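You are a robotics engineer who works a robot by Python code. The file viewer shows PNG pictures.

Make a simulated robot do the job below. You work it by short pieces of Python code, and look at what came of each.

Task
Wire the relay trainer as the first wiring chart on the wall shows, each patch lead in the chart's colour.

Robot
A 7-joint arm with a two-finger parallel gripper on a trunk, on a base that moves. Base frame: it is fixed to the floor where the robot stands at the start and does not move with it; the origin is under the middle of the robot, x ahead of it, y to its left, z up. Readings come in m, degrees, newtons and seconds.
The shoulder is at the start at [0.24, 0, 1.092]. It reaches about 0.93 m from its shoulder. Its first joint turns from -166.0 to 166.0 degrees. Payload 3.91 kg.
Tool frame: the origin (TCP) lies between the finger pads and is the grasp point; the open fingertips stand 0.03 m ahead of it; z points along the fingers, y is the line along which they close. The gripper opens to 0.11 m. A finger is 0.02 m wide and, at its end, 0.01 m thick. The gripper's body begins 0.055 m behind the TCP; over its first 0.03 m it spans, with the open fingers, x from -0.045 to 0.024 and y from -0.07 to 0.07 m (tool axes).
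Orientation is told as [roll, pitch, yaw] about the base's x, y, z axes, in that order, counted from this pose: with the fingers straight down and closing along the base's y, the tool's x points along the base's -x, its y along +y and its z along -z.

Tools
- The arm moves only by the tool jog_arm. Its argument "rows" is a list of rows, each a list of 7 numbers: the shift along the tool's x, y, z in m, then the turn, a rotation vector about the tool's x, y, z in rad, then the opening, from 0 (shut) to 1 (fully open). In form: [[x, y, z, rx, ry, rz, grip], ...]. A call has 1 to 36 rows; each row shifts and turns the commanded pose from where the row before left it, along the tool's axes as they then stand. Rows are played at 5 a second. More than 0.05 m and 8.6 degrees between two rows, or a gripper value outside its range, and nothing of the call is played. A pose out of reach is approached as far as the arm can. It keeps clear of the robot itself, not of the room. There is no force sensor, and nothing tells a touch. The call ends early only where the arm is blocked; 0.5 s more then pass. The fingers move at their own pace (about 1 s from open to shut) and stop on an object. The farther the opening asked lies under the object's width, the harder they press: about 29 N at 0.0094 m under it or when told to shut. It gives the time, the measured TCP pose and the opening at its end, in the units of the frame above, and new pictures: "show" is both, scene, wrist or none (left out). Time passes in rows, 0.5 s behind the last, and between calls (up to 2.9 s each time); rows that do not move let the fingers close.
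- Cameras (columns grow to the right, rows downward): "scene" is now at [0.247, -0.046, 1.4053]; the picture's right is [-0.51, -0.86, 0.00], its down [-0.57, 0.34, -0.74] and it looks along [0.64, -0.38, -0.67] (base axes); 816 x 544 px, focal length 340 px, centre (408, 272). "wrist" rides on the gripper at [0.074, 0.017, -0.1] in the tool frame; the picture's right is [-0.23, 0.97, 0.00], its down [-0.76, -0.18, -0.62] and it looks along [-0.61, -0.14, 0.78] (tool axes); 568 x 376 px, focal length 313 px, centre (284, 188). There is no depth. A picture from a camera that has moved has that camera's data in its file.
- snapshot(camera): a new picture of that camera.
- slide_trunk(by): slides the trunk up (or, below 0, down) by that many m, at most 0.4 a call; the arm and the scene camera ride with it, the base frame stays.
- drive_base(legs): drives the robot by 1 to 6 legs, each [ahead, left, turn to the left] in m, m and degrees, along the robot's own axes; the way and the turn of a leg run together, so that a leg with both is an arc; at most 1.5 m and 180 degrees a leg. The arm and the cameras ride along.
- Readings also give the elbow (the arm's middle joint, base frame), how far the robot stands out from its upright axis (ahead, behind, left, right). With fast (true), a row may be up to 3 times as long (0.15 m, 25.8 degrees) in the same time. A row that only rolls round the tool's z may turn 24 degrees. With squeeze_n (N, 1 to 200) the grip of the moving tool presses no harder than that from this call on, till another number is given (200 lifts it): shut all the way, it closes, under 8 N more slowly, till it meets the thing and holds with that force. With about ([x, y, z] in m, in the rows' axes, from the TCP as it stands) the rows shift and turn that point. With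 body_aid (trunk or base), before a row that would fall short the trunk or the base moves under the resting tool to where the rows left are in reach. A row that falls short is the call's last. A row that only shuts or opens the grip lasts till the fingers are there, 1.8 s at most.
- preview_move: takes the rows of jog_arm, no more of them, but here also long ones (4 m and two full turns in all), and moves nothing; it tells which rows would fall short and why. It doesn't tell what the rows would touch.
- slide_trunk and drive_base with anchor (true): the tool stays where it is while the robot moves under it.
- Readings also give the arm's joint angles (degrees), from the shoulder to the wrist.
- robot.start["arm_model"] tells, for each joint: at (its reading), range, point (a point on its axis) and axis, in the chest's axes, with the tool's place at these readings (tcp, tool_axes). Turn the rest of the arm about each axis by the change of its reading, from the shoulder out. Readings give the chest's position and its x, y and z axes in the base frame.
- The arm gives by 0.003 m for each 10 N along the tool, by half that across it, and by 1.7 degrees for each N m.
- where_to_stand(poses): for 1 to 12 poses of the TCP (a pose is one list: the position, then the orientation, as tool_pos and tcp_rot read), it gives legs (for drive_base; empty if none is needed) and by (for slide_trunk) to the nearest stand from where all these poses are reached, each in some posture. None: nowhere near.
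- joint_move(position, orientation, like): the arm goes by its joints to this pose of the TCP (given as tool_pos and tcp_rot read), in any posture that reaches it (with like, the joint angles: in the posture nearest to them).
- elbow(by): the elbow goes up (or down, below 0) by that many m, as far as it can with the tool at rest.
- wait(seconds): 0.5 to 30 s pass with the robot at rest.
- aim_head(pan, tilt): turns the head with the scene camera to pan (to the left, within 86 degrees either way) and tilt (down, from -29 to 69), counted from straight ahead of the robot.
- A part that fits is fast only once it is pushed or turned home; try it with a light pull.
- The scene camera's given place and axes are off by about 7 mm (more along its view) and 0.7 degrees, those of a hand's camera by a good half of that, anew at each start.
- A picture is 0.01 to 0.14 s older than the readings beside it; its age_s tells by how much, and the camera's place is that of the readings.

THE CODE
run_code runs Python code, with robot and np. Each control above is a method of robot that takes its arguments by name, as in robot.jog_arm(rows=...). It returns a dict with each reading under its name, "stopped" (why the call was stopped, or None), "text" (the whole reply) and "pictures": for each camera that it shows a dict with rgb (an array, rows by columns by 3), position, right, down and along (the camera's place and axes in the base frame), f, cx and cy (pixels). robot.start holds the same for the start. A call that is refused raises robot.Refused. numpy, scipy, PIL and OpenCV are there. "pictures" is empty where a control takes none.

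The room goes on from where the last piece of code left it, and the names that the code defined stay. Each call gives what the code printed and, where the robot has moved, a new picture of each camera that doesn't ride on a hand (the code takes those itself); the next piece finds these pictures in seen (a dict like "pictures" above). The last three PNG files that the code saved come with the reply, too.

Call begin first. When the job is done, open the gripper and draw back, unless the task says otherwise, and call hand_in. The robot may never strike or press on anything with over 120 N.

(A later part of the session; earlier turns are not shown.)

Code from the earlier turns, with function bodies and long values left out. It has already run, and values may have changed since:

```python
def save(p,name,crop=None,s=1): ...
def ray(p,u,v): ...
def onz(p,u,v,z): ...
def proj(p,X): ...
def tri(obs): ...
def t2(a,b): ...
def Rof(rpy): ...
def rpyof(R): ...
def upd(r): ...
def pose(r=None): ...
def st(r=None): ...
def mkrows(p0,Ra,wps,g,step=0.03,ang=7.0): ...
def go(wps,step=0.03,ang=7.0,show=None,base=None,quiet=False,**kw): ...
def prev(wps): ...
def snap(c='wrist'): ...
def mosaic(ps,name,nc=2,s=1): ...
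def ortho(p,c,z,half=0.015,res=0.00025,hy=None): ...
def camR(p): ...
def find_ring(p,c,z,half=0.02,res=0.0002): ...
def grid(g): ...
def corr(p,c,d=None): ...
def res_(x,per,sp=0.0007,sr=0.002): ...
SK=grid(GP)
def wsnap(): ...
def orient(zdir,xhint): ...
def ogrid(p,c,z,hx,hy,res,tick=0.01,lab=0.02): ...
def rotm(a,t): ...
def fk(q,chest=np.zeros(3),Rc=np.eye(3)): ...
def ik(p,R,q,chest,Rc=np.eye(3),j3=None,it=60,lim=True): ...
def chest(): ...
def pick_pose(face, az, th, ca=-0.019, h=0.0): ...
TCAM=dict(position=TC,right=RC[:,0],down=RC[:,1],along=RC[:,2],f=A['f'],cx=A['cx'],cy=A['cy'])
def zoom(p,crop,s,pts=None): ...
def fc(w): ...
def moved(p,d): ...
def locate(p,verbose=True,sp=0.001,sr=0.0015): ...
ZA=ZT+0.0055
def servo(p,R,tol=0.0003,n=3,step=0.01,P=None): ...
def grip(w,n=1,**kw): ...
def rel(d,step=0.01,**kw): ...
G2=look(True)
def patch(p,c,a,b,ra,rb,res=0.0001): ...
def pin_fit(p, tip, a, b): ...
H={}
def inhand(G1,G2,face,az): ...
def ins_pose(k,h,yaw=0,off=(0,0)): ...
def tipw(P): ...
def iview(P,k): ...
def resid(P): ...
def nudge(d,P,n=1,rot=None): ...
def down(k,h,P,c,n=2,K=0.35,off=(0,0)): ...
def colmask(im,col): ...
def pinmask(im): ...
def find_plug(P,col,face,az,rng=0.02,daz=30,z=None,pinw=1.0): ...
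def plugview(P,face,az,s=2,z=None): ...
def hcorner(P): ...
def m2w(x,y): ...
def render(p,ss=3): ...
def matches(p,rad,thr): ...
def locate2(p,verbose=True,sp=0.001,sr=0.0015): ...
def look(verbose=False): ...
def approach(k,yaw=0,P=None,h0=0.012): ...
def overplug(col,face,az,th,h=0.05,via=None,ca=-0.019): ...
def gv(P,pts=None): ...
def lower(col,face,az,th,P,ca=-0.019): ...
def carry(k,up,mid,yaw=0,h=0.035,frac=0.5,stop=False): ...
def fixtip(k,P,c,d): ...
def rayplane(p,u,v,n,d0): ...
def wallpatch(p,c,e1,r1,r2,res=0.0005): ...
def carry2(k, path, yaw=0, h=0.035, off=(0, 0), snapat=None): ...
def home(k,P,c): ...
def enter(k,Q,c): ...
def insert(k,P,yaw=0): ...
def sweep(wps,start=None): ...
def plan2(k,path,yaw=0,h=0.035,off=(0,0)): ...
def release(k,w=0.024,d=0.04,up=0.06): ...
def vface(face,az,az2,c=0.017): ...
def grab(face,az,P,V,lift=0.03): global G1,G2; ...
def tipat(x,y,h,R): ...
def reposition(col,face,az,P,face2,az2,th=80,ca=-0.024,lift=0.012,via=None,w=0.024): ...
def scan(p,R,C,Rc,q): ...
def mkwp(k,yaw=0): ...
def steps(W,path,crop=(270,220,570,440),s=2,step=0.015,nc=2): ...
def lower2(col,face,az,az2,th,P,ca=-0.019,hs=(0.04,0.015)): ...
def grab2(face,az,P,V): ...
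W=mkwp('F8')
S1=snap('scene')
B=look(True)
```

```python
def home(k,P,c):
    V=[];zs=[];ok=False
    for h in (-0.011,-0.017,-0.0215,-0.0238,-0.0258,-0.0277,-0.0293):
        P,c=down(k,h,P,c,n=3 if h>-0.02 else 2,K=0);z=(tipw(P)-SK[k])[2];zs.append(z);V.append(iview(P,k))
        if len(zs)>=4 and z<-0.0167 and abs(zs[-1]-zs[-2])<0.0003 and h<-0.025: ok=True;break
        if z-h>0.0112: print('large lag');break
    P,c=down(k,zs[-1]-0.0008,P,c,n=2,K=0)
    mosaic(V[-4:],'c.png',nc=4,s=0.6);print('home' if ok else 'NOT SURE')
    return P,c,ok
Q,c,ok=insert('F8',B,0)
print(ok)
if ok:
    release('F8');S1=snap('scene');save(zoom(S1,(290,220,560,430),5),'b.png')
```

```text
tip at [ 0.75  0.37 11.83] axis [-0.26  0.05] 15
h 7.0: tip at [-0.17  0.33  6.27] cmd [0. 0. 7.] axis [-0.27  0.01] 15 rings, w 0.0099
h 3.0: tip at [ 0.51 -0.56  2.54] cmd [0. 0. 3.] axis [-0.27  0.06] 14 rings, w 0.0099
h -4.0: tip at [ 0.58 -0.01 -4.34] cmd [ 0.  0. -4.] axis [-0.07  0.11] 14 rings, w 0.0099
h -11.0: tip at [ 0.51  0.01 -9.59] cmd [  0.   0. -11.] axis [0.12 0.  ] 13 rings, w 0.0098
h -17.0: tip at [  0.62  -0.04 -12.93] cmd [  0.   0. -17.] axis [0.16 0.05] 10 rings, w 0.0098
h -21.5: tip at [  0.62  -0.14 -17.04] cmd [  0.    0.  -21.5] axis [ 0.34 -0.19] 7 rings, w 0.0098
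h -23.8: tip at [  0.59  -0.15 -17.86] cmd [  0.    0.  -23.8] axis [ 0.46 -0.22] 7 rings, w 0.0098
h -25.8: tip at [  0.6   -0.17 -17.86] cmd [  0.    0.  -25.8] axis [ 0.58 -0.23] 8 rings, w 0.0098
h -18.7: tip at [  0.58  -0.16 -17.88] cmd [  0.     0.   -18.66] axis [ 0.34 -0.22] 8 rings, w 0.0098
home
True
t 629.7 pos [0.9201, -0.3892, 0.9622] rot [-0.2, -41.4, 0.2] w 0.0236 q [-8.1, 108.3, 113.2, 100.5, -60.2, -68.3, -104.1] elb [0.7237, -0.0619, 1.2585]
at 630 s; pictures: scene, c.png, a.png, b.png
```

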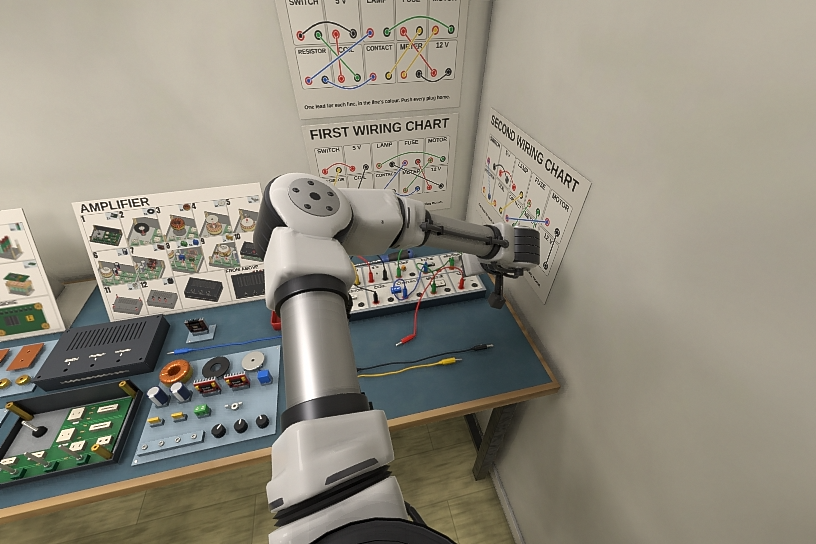

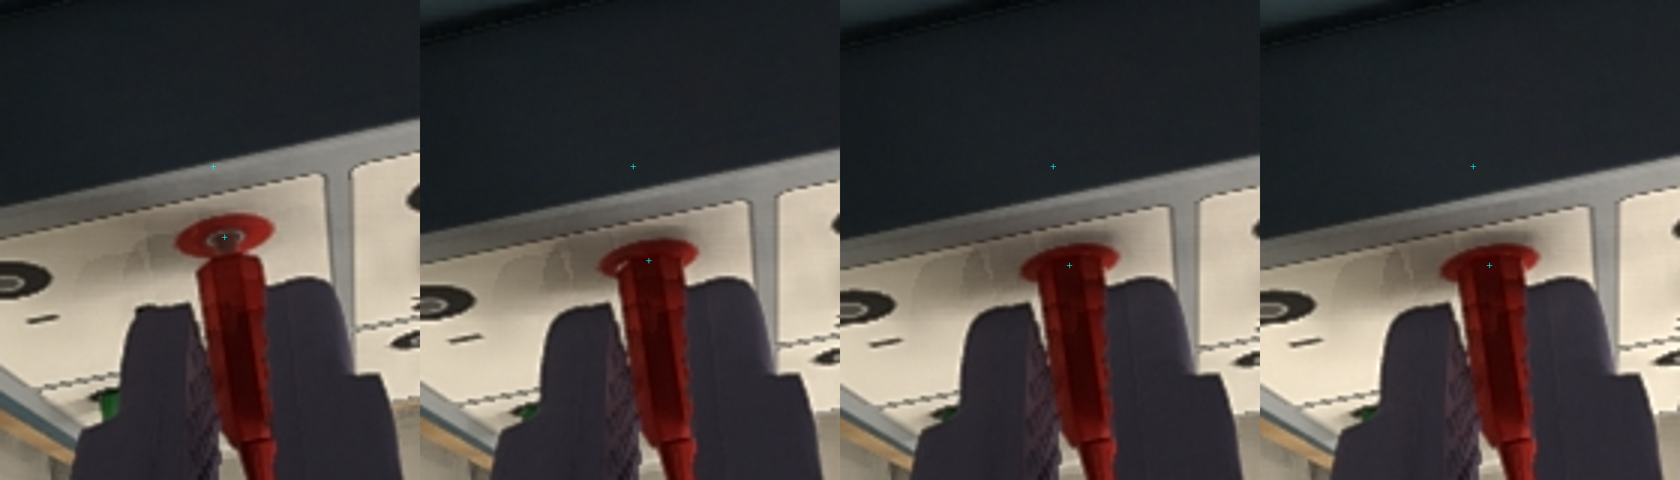

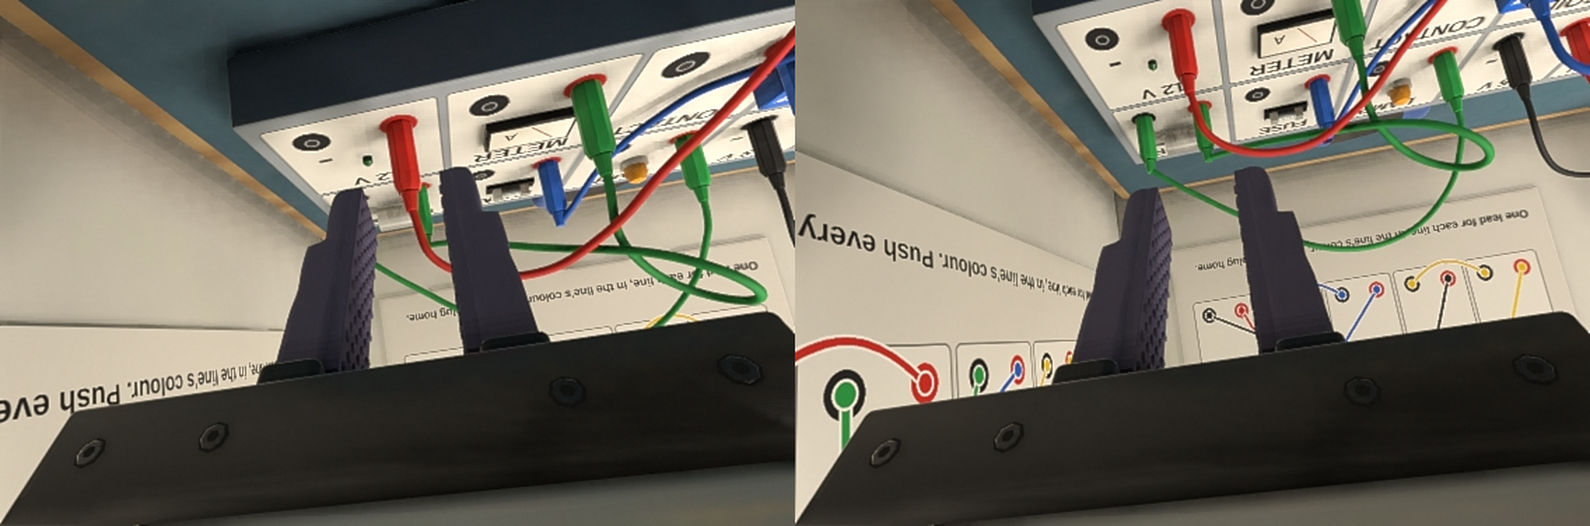

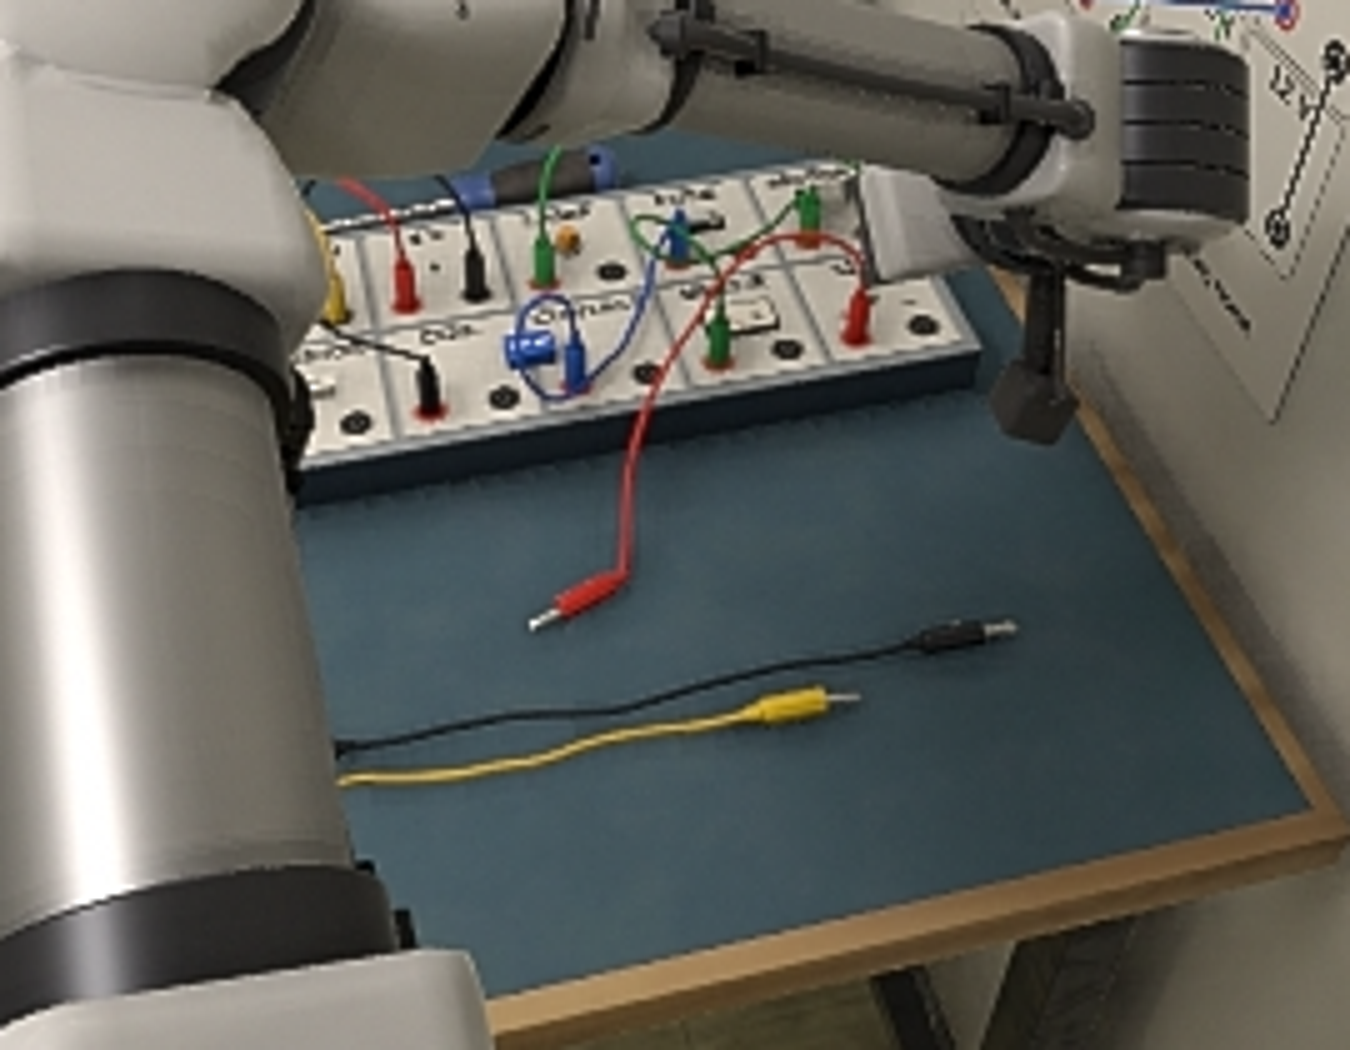

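```python
f_=onz(S1,402,342,ZA);r_=onz(S1,415.2,334.8,ZA);print(f_,r_,np.degrees(np.arctan2(*(f_-r_)[[1,0]])))
face=f_[:2]+[0,0.015];az=108;th=38
via=[([0.88,-0.28,1.0],Rof([0,-15,-15])),([0.86,-0.23,0.98],Rof([0,25,-70]))]
pk=pick_pose(vface(face,az,92),92,th,h=0.08);pk0=pick_pose(vface(face,az,92),92,th,h=0.0);sweep(via+[pk,pk0]);prev(via+[pk,pk0])
C,Rc=chest();ql=[-3.4, 92.3, 126.2, 76.2, -86.6, -105.3, 16.7]
for w in (pk,pk0):print([(x[0],float(x[1]),float(x[2]),x[3][5]) for x in scan(*w,C,Rc,ql) if x[1]>1.05])
```

```text
[ 0.8706 -0.2166  0.8067] [ 0.8828 -0.2528  0.8067] 108.73035498178089
max x 0.973 min y -0.473 min z 0.824 max y by poster None
every row is in reach
[(120, 1.187, 2.1, -113), (125, 1.204, 5.7, -109), (130, 1.219, 9.2, -106), (135, 1.232, 12.0, -102), (140, 1.244, 7.0, -99), (145, 1.254, 2.0, -96)]
[(115, 1.107, 1.0, -114), (120, 1.124, 4.5, -111), (125, 1.139, 7.9, -107), (130, 1.154, 11.3, -104), (135, 1.167, 12.0, -100), (140, 1.179, 7.0, -97), (145, 1.189, 2.0, -94)]
at 630 s; pictures: scene
```

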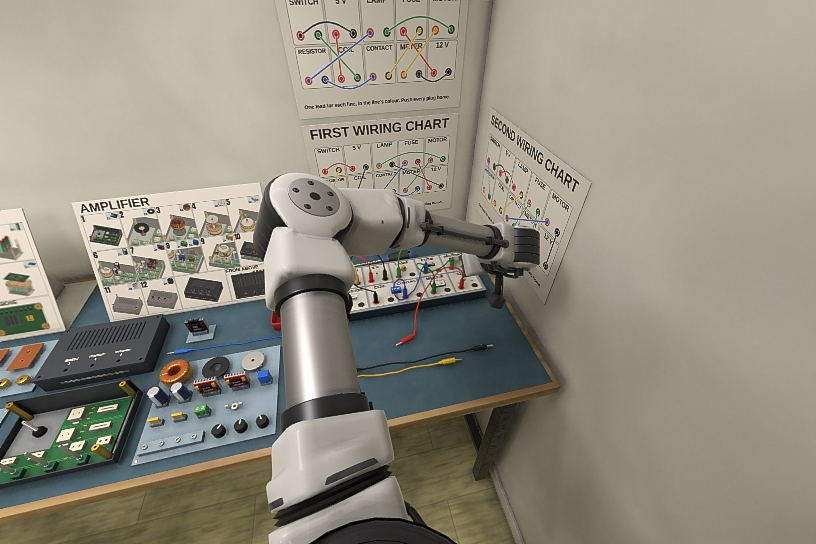

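```python
go(via+[pk]);A=look(True);face,az,s=find_plug(A,'red',face,az);save(plugview(A,face,az),'c.png')
grip(0.027,2)
P,face,az,V=lower2('red',face,az,92,th,A);st();save(zoom(snap('scene'),(290,200,560,430),4),'b.png')
```

```text
t 634.3 pos [0.8758, -0.2384, 0.9057] rot [0.1, 51.7, -87.9] w 0.0236 q [0.7, 99.8, 123.8, 76.1, -93.7, -110.0, 17.9] elb [0.7333, -0.1158, 1.1951]
no panel features
rings ['F1'] corr mm/mrad [-1.05  0.85  0.12  0.38  0.38  0.48] max res px 0.01
plug red score 1.38 [ 0.8715 -0.2009] 109.0
t 636.2 pos [0.8787, -0.2382, 0.8666] rot [0.1, 51.7, -87.9] w 0.0267 q [2.5, 96.7, 126.4, 72.8, -92.8, -107.3, 18.2] elb [0.7363, -0.1263, 1.1762]
plug red score 1.40 [ 0.8716 -0.2012] 109.0
t 637.3 pos [0.8792, -0.2374, 0.8422] rot [0.4, 52.3, -87.5] w 0.0267 q [3.7, 93.5, 127.7, 70.1, -91.3, -106.0, 17.9] elb [0.7308, -0.1313, 1.1592]
plug red score 1.37 [ 0.872  -0.2013] 109.0
plug red score 1.37 [ 0.872 -0.2  ] 109.0
corner height 4.36 0
t 638.3 pos [0.8789, -0.2391, 0.8311] rot [0.2, 51.8, -87.9] w 0.0267 q [4.0, 92.1, 127.7, 68.8, -90.7, -105.3, 18.2] elb [0.7322, -0.1321, 1.1491]
at 638 s; pictures: scene, c.png, a.png, b.png
```

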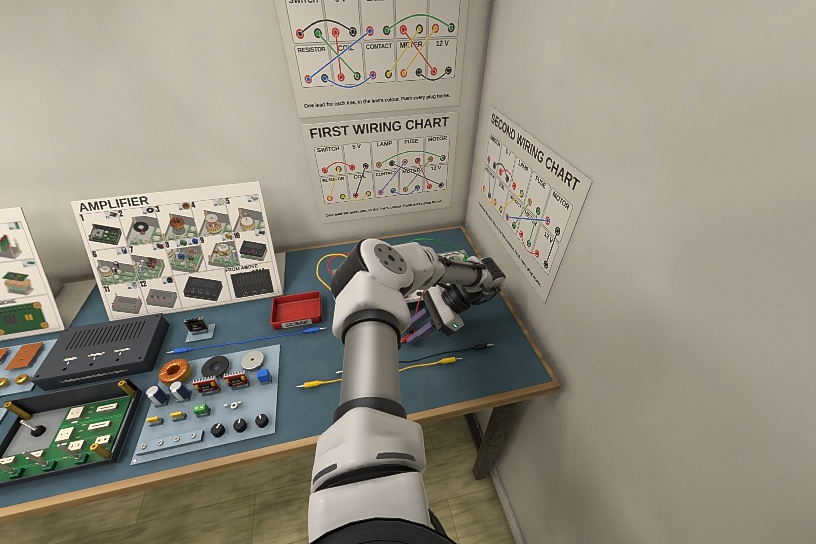

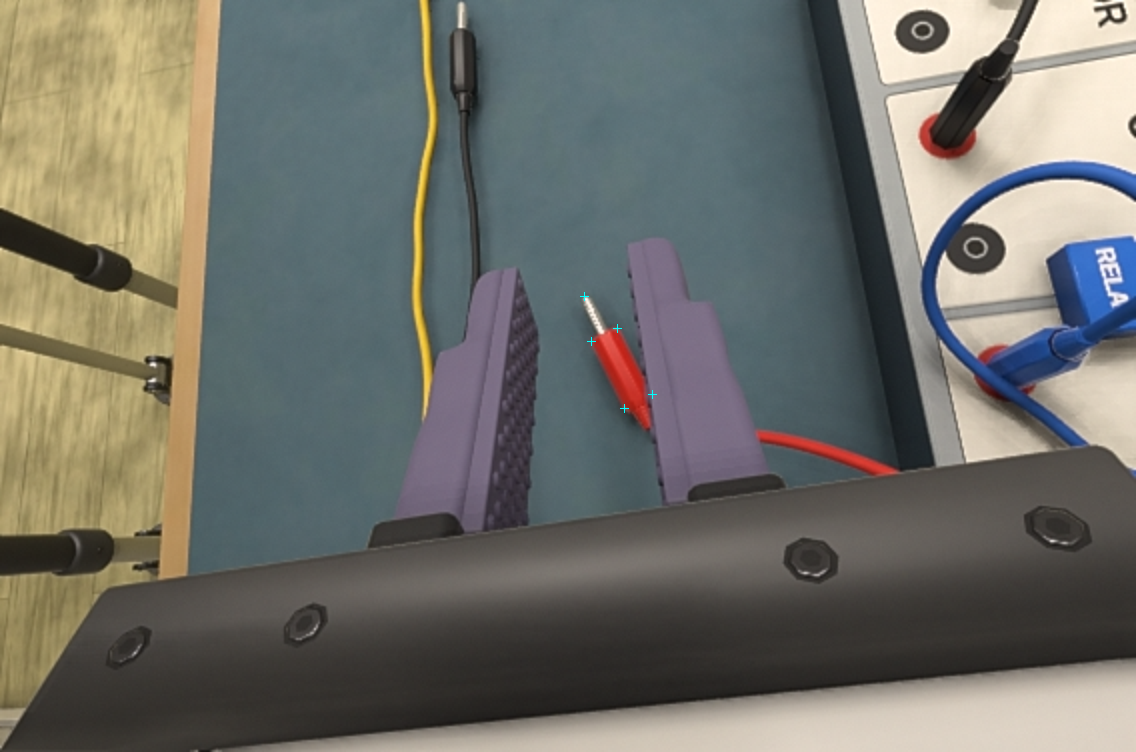

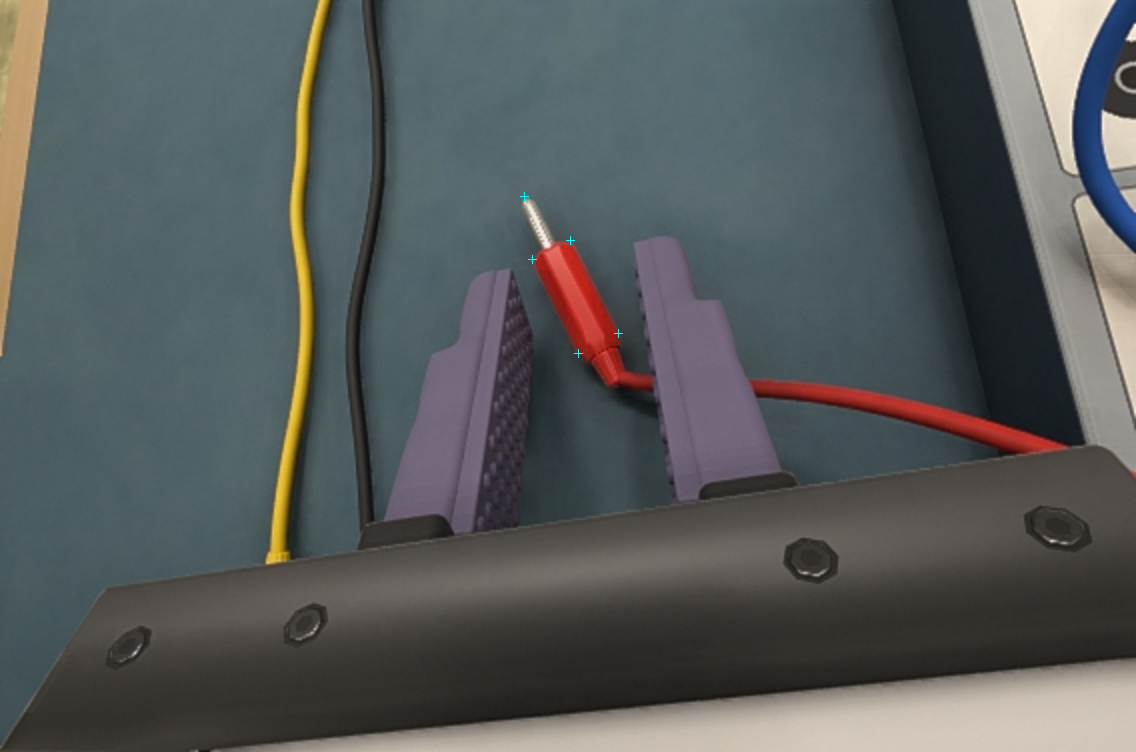

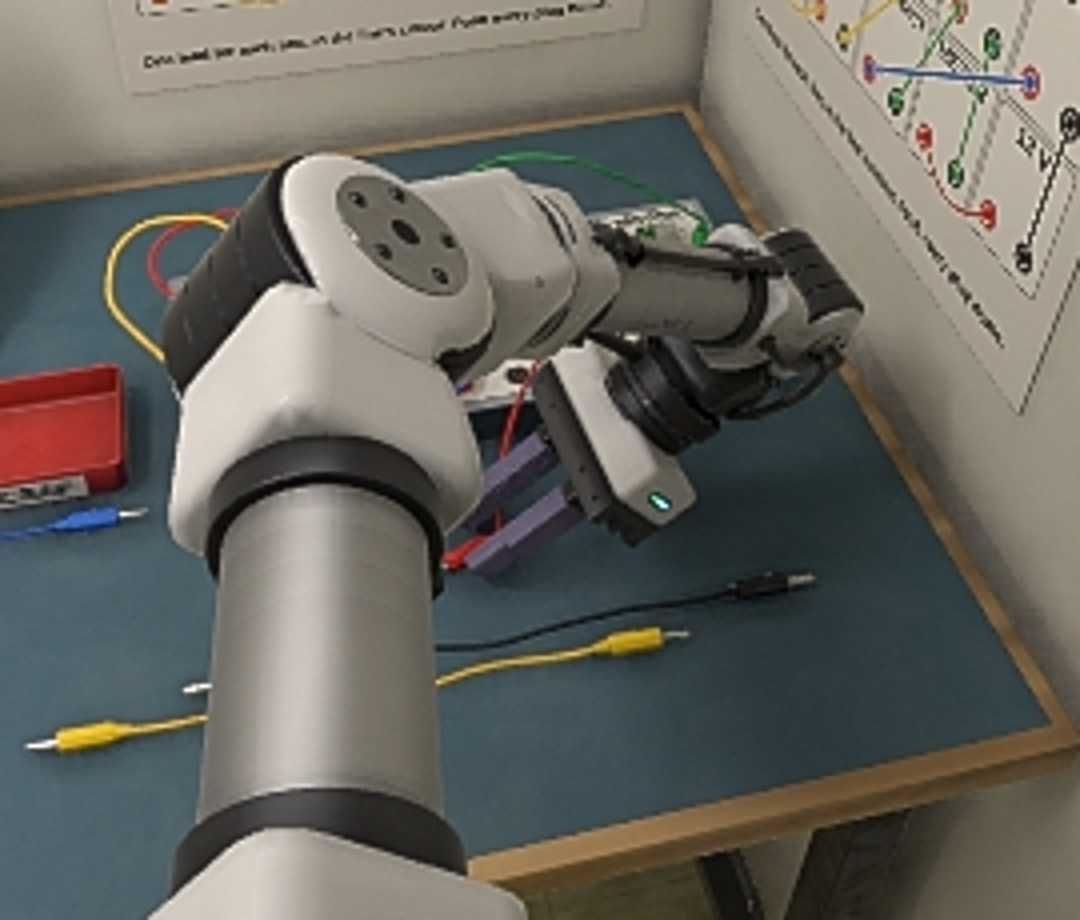

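```python
nudge([-0.001,0.0015,-0.002],P,2);P=look();print(hcorner(P));V.append(gv(P));V=V[1:]
face,az,s=find_plug(P,'red',face,az,rng=0.008,daz=15)
grab2(vface(face,az,92),92,P,V)
path=[([0.872,-0.25,0.89],0.2),([0.89,-0.30,0.94],0.65),([0.97,-0.345,0.975],0.98),([1.045,-0.352,0.965],1.0)]
plan2('B7',path,0)
```

```text
0.001506317501154042
plug red score 1.39 [ 0.8727 -0.2003] 109.0
pinch 0.0102 1.51
no panel features
no rings
grip 0.0097 corner 0.69 0.68 sd 0.7
in hand [0.0154 0.0009 0.0544] [0.6142 0.     0.7892] {'da': np.float64(-1.95), 'db': np.float64(0.69), 'ang': np.float64(-1.2), 'width': np.float64(3.2)} px [282.9848  92.6258]
in hand [0.0154 0.0009 0.0543] [0.6142 0.     0.7892] {'da': np.float64(-2.05), 'db': np.float64(0.62), 'ang': np.float64(-1.3), 'width': np.float64(3.6)} px [283.1327  92.7737]
t 643.8 pos [0.8779, -0.2378, 0.8558] rot [0.0, 51.7, -87.9] w 0.0097 q [2.8, 93.3, 126.4, 70.7, -90.6, -106.5, 17.8] elb [0.733, -0.1277, 1.1675]
max x 1.045 min y -0.473 min z 0.853 max y by poster None
every row is in reach
at 644 s; pictures: scene, b.png
```

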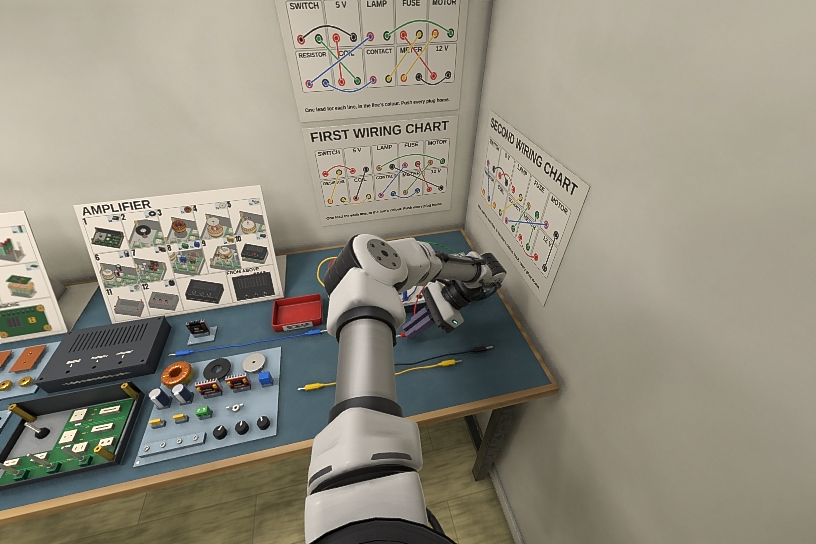

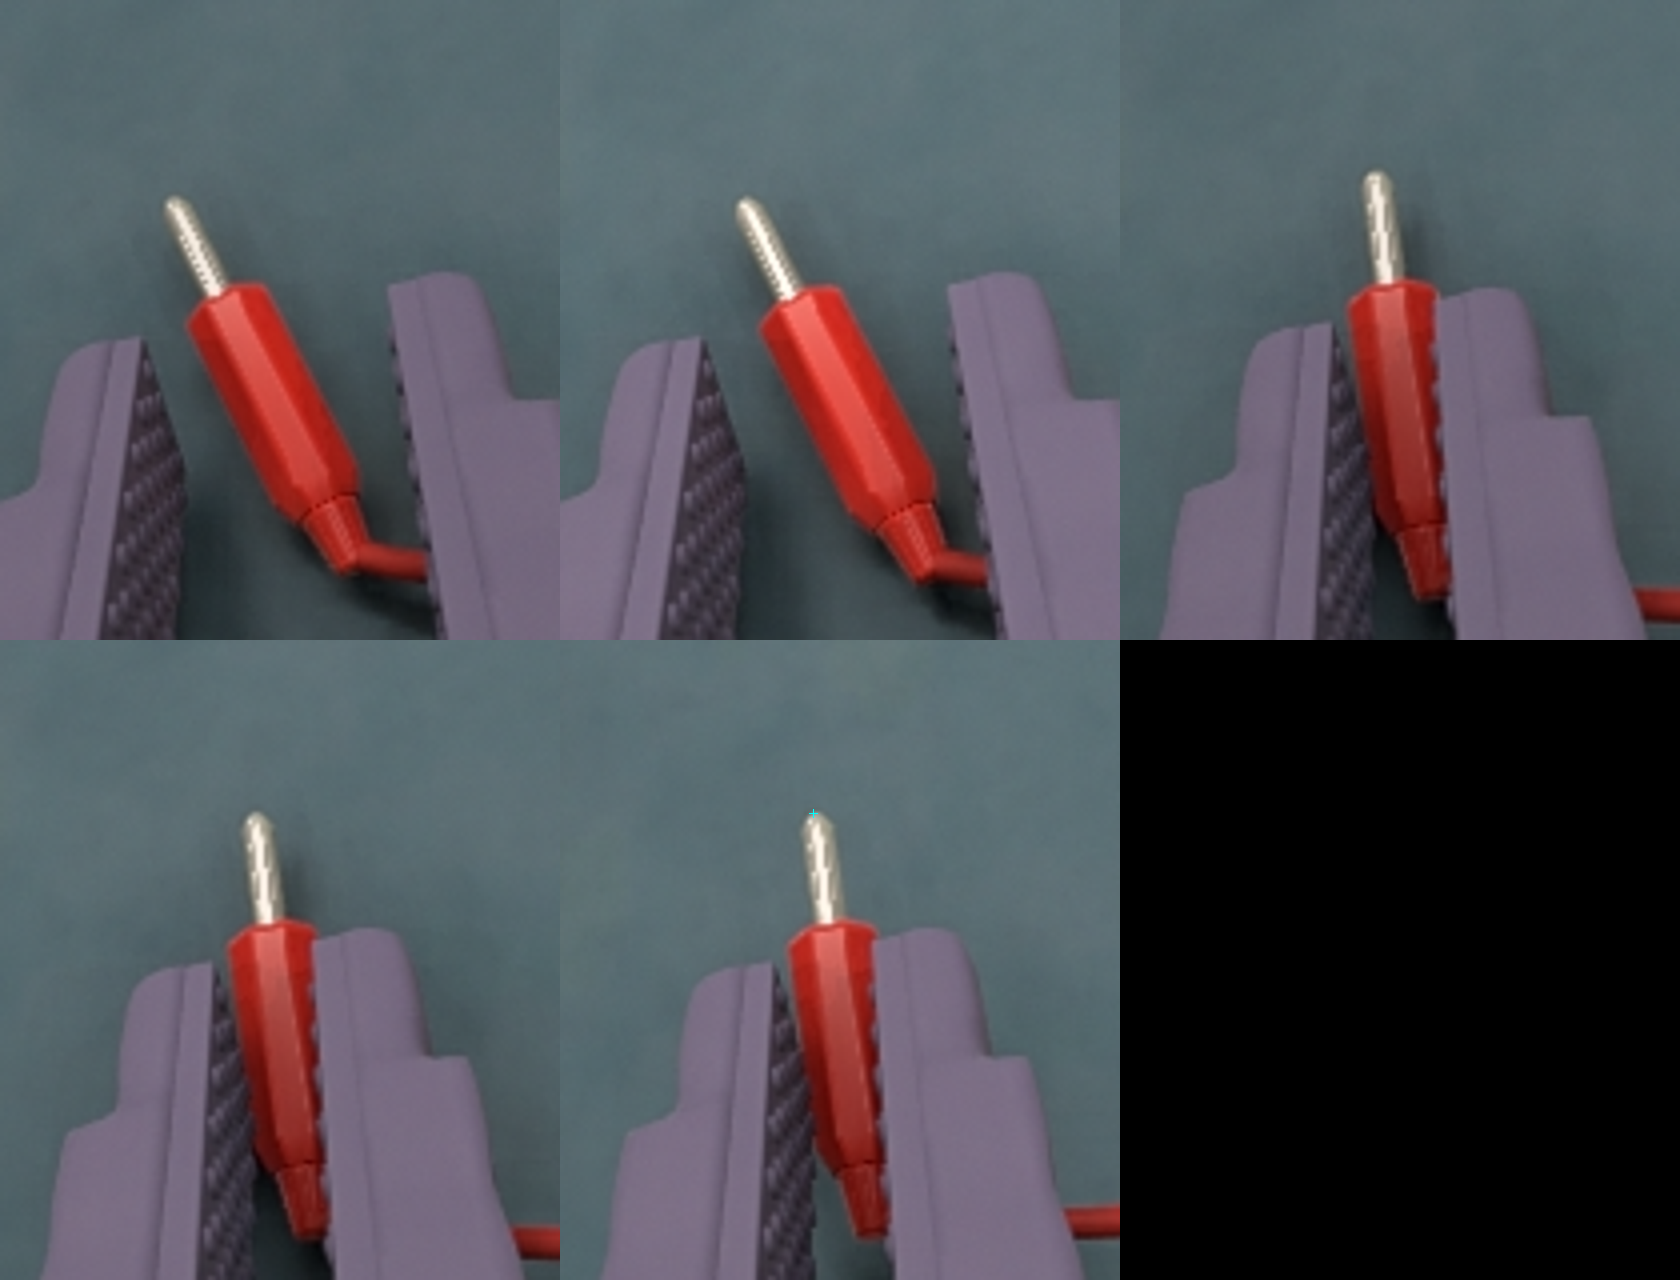

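```python
W=mkwp('B7');VV=[]
for q,f in path:
    r=go([W(q,f)],step=0.015)
    if r['stopped']:raise Exception('stop')
    VV.append(wsnap())
go([ins_pose('B7',0.045,0)],step=0.012);B=look(True)
mosaic(VV[1:]+[B],'a.png',nc=2,s=1.4);S1=snap('scene');save(zoom(S1,(340,200,540,350),6),'b.png');save(np.hstack([gv(G2),gv(B,[proj(TCAM,H['tip'])])]),'c.png')
```

```text
t 645.0 pos [0.8635, -0.2431, 0.9059] rot [14.0, 35.2, -64.3] w 0.0097 q [-7.4, 100.1, 116.7, 84.8, -94.1, -101.2, -4.4] elb [0.7369, -0.0655, 1.2151]
t 647.2 pos [0.8722, -0.2933, 0.949] rot [17.1, -8.2, -31.5] w 0.0097 q [-19.1, 105.2, 105.2, 102.0, -84.7, -80.4, -53.0] elb [0.7175, 0.0027, 1.2473]
t 649.2 pos [0.9487, -0.3452, 0.9738] rot [2.3, -36.4, -2.6] w 0.0097 q [-16.3, 103.0, 104.7, 98.0, -63.3, -71.1, -88.6] elb [0.7226, -0.0123, 1.231]
t 650.8 pos [1.0246, -0.3531, 0.9597] rot [-0.2, -37.8, 0.1] w 0.0097 q [-11.5, 98.2, 106.0, 81.3, -62.2, -64.7, -80.9] elb [0.7338, -0.0451, 1.2028]
t 651.7 pos [1.0431, -0.3555, 0.9334] rot [-0.2, -37.8, 0.1] w 0.0097 q [-9.6, 95.0, 106.9, 76.2, -60.6, -62.5, -79.1] elb [0.7344, -0.0555, 1.1797]
7 of 7 features; corr [ 0.7   0.28 -0.59  0.52  0.05 -0.36] sd [0.23 0.32 0.26]
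at 652 s; pictures: scene, a.png, b.png, c.png
```

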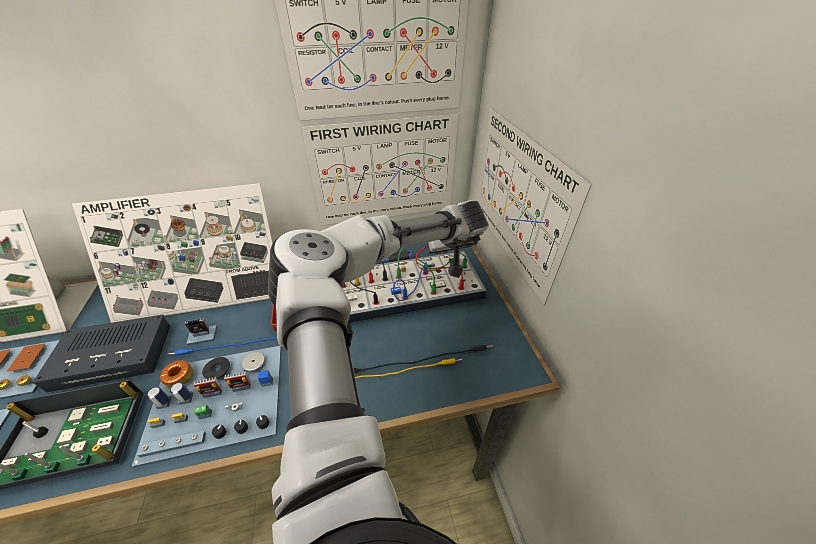

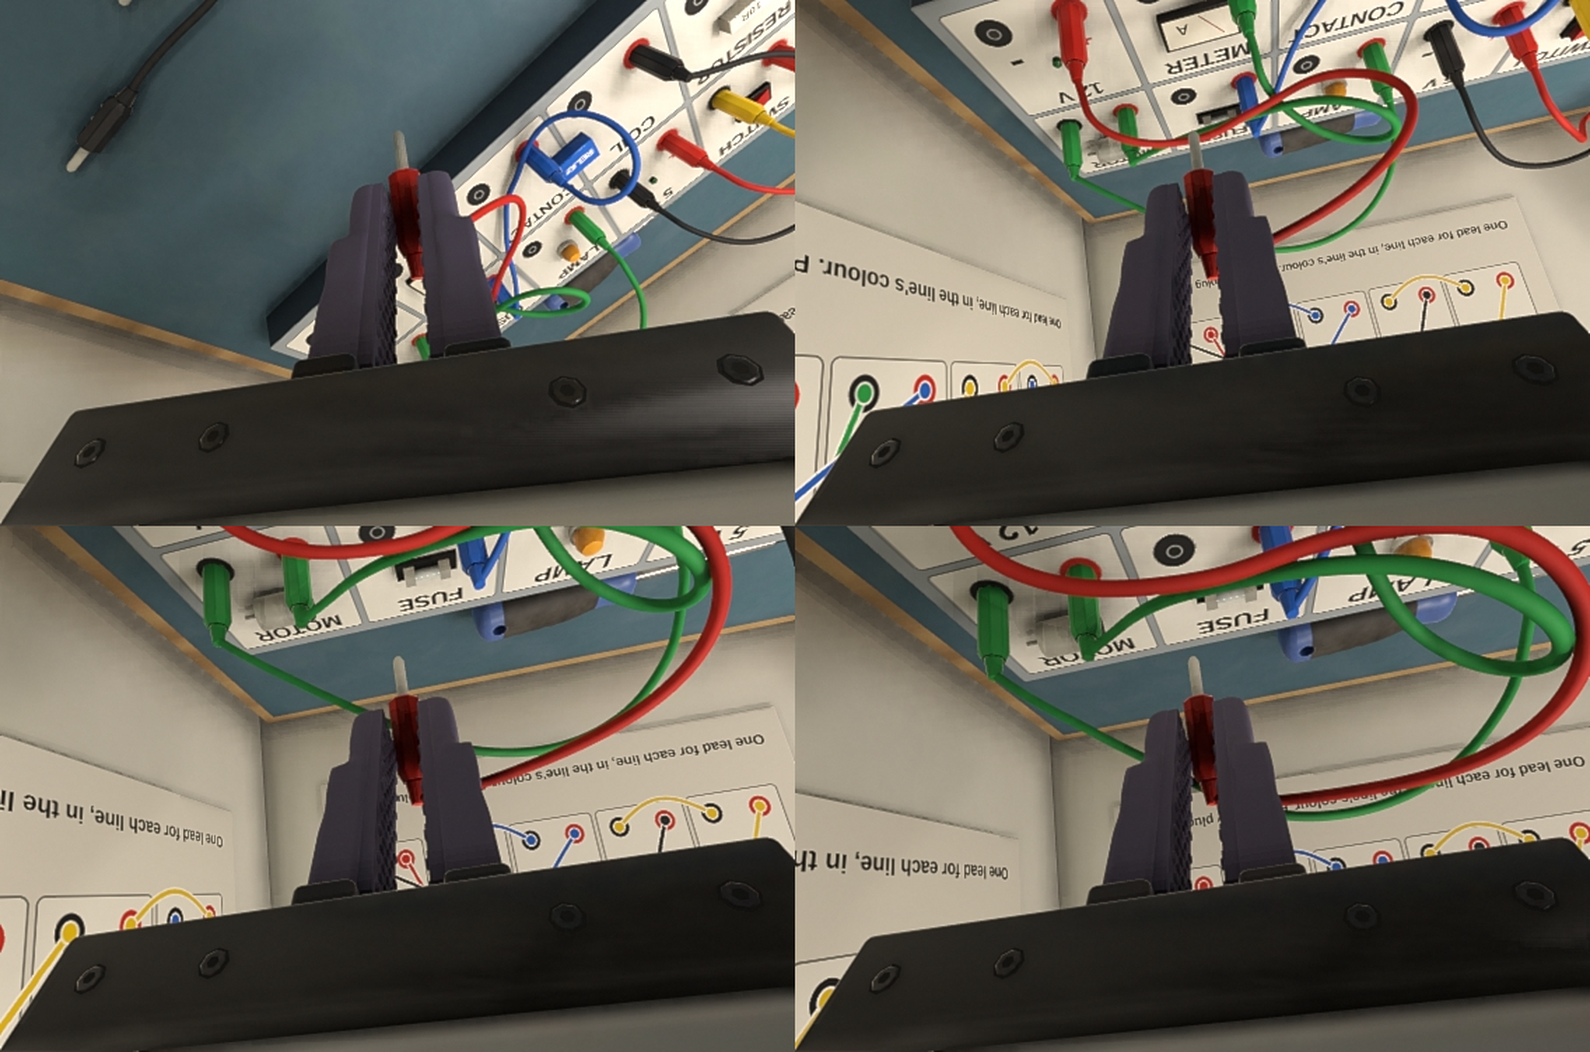

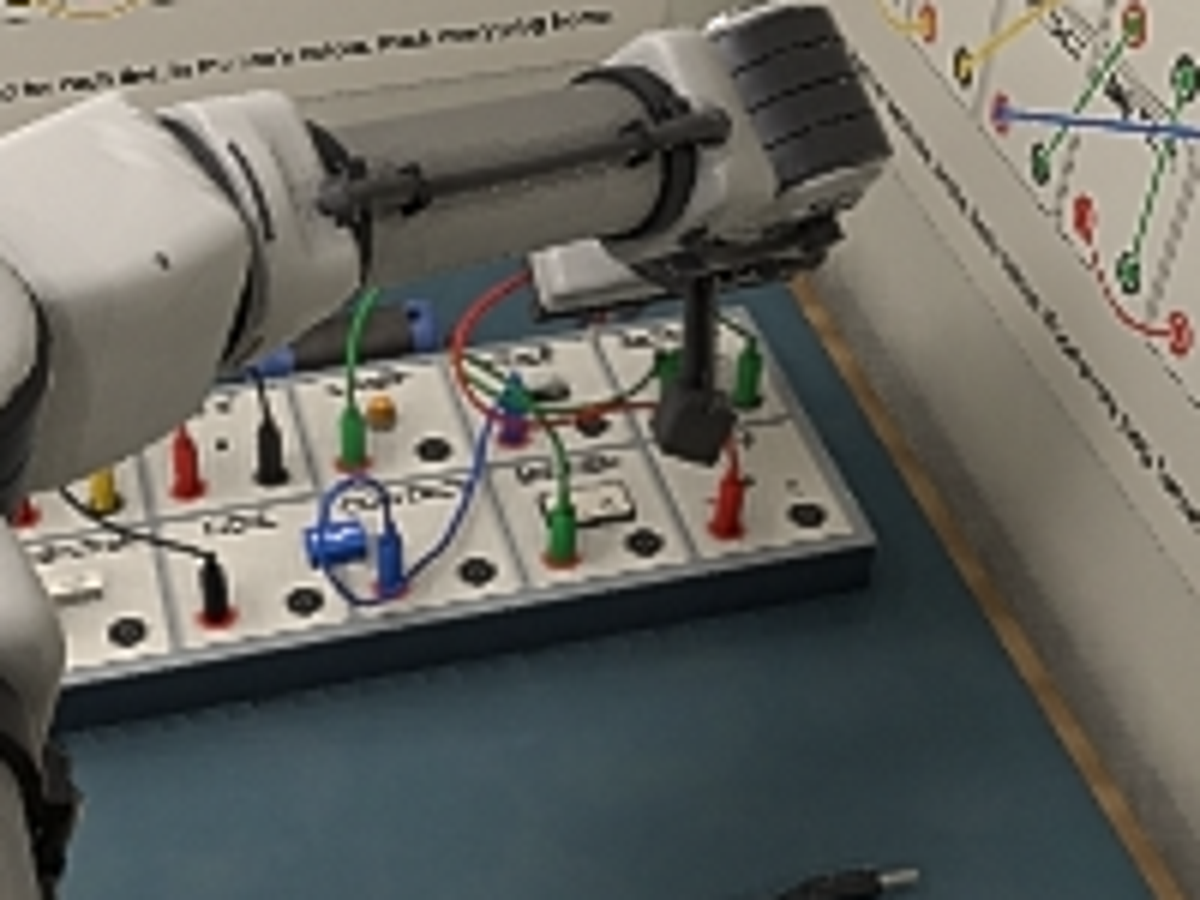

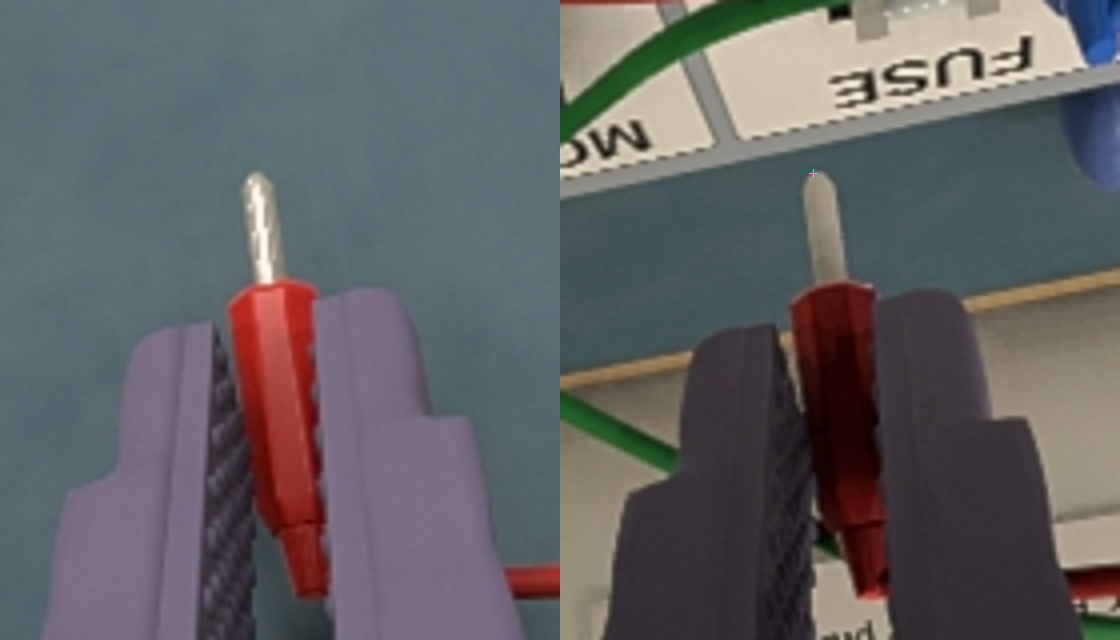

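```python
H['tip'][1]+=0.0003
go([ins_pose('B7',0.026,0)],step=0.01,base=B['toolc']);B=look(True);B1=B
Q,c=approach('B7',0,B);mosaic([B1,Q],'a.png',s=1.5);save(iview(Q,'B7'),'b.png');print(np.sqrt(np.diag(Q['cov']))[:3]*1000 if 'cov' in Q else None)
```

```text
t 652.6 pos [1.04, -0.3571, 0.9144] rot [0.5, -38.4, -0.3] w 0.0097 q [-8.8, 95.7, 109.4, 76.4, -60.5, -61.2, -81.3] elb [0.7364, -0.0589, 1.1778]
5 of 5 features; corr [ 1.89  0.39  0.65 -1.02  0.35  0.97] sd [0.2  0.24 0.24]
tip at [ 0.85  0.98 11.02] axis [-0.21 -0.14] 9
h 7.0: tip at [-0.39  0.52  7.02] cmd [0. 0. 7.] axis [-0.2  -0.13] 9 rings, w 0.0097
h 3.0: tip at [-0.25  0.5   3.65] cmd [0. 0. 3.] axis [-0.17 -0.14] 9 rings, w 0.0097
[0.1067 0.1642 0.1429]
at 655 s; pictures: scene, a.png, b.png
```

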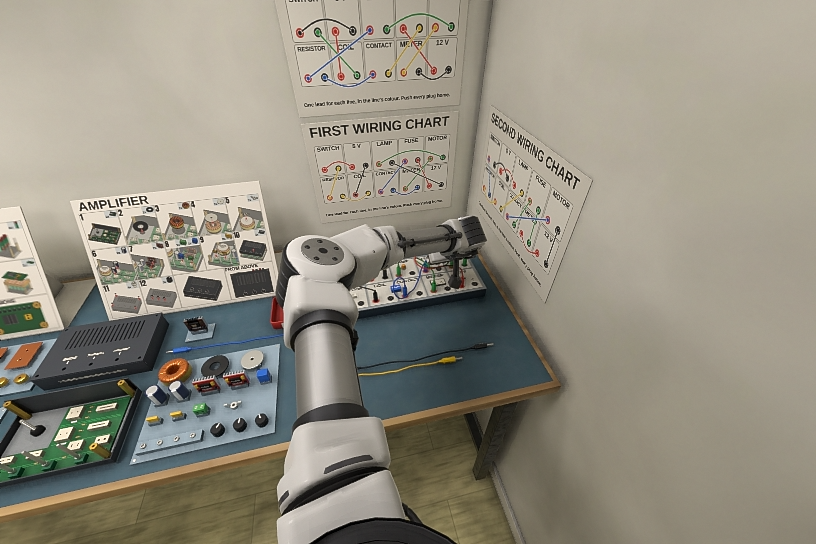

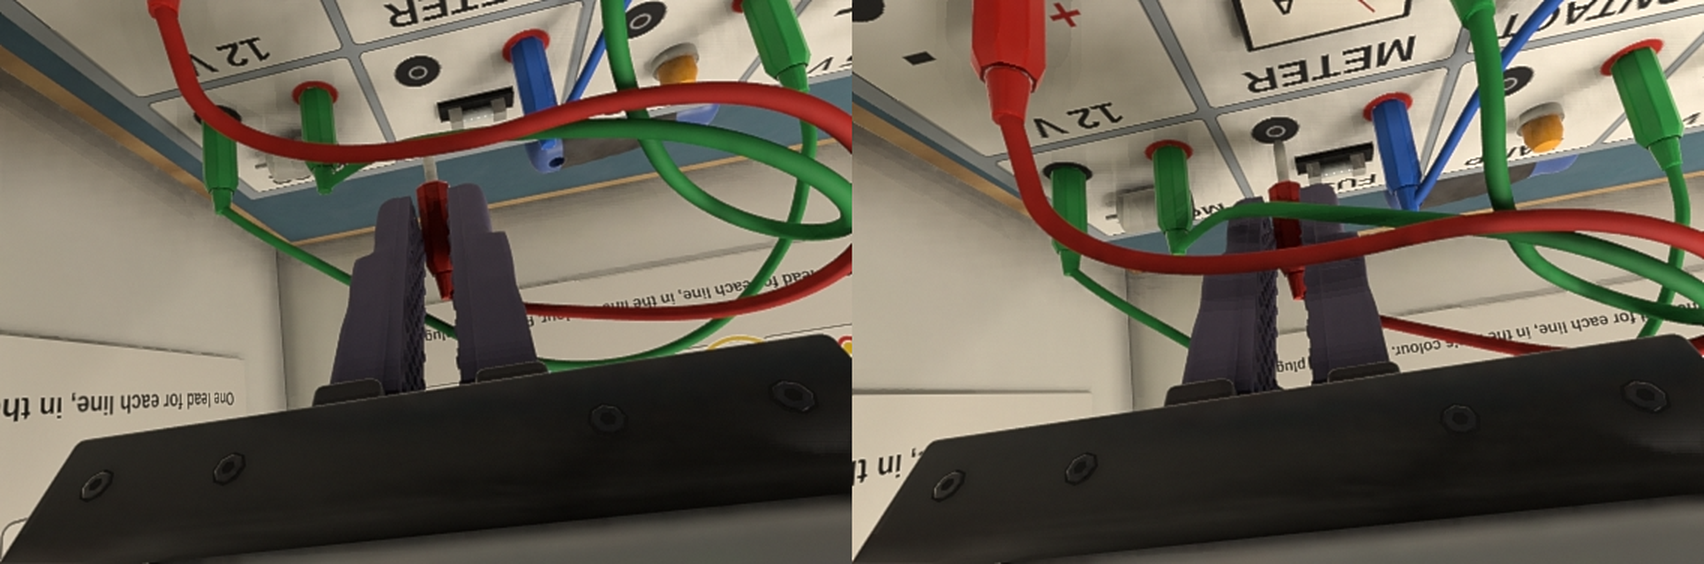

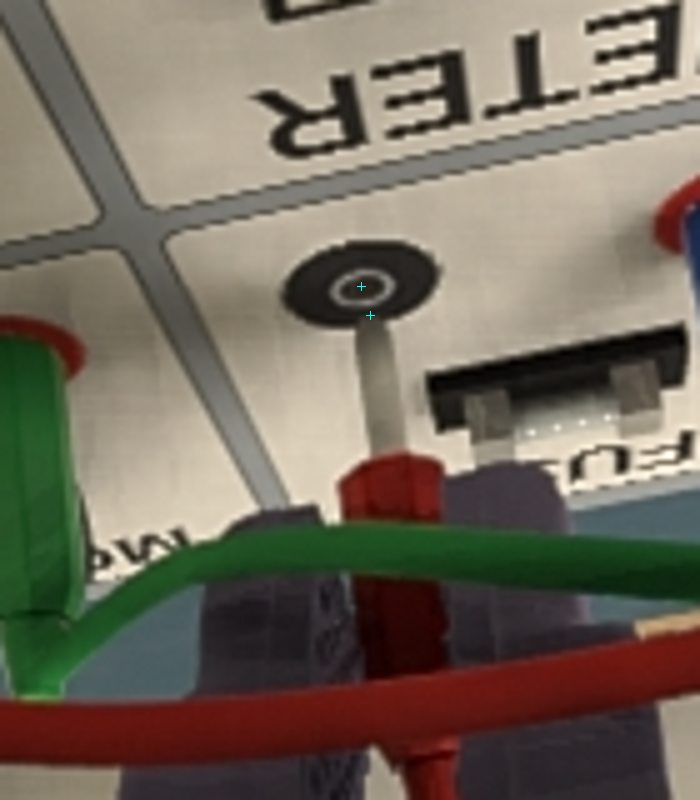

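```python
def finish(k,Q,c):
    V=[iview(Q,k)]
    Q,c=down(k,-0.004,Q,c,n=3,K=0);V.append(iview(Q,k));mosaic(V,'b.png',s=0.8);t=tipw(Q)-SK[k];e=t[2]<-0.003
    if not e and t[2]<-0.0012: Q,c,e=enter(k,Q,c)
    if not e: save(Q,'a.png',s=2);print('not entered');return Q,c,False
    return home(k,Q,c)
Q,c=down('B7',0.002,Q,c,K=0.5)
Q,c,ok=finish('B7',Q,c);save(Q,'a.png',s=2)
```

```text
h 2.0: tip at [-0.66 -0.45  2.37] cmd [0. 0. 2.] axis [-0.2  -0.12] 9 rings, w 0.0097
h -4.0: tip at [-0.82  0.26 -4.  ] cmd [ 0.  0. -4.] axis [-0.25 -0.06] 9 rings, w 0.0097
h -11.0: tip at [-0.85  0.31 -9.31] cmd [  0.   0. -11.] axis [-0.03 -0.12] 10 rings, w 0.0097
h -17.0: tip at [ -0.22   0.29 -11.93] cmd [  0.   0. -17.] axis [ 0.11 -0.1 ] 9 rings, w 0.0097
h -21.5: tip at [  0.32   0.27 -13.33] cmd [  0.    0.  -21.5] axis [ 0.59 -0.14] 9 rings, w 0.0097
h -23.8: tip at [  0.17   0.32 -17.14] cmd [  0.    0.  -23.8] axis [ 0.44 -0.13] 9 rings, w 0.0097
h -25.8: tip at [  0.21   0.29 -17.08] cmd [  0.    0.  -25.8] axis [ 0.69 -0.11] 8 rings, w 0.0097
h -17.9: tip at [  0.12   0.3  -17.09] cmd [  0.     0.   -17.88] axis [ 0.21 -0.08] 8 rings, w 0.0097
home
at 661 s; pictures: scene, b.png, c.png, a.png
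```

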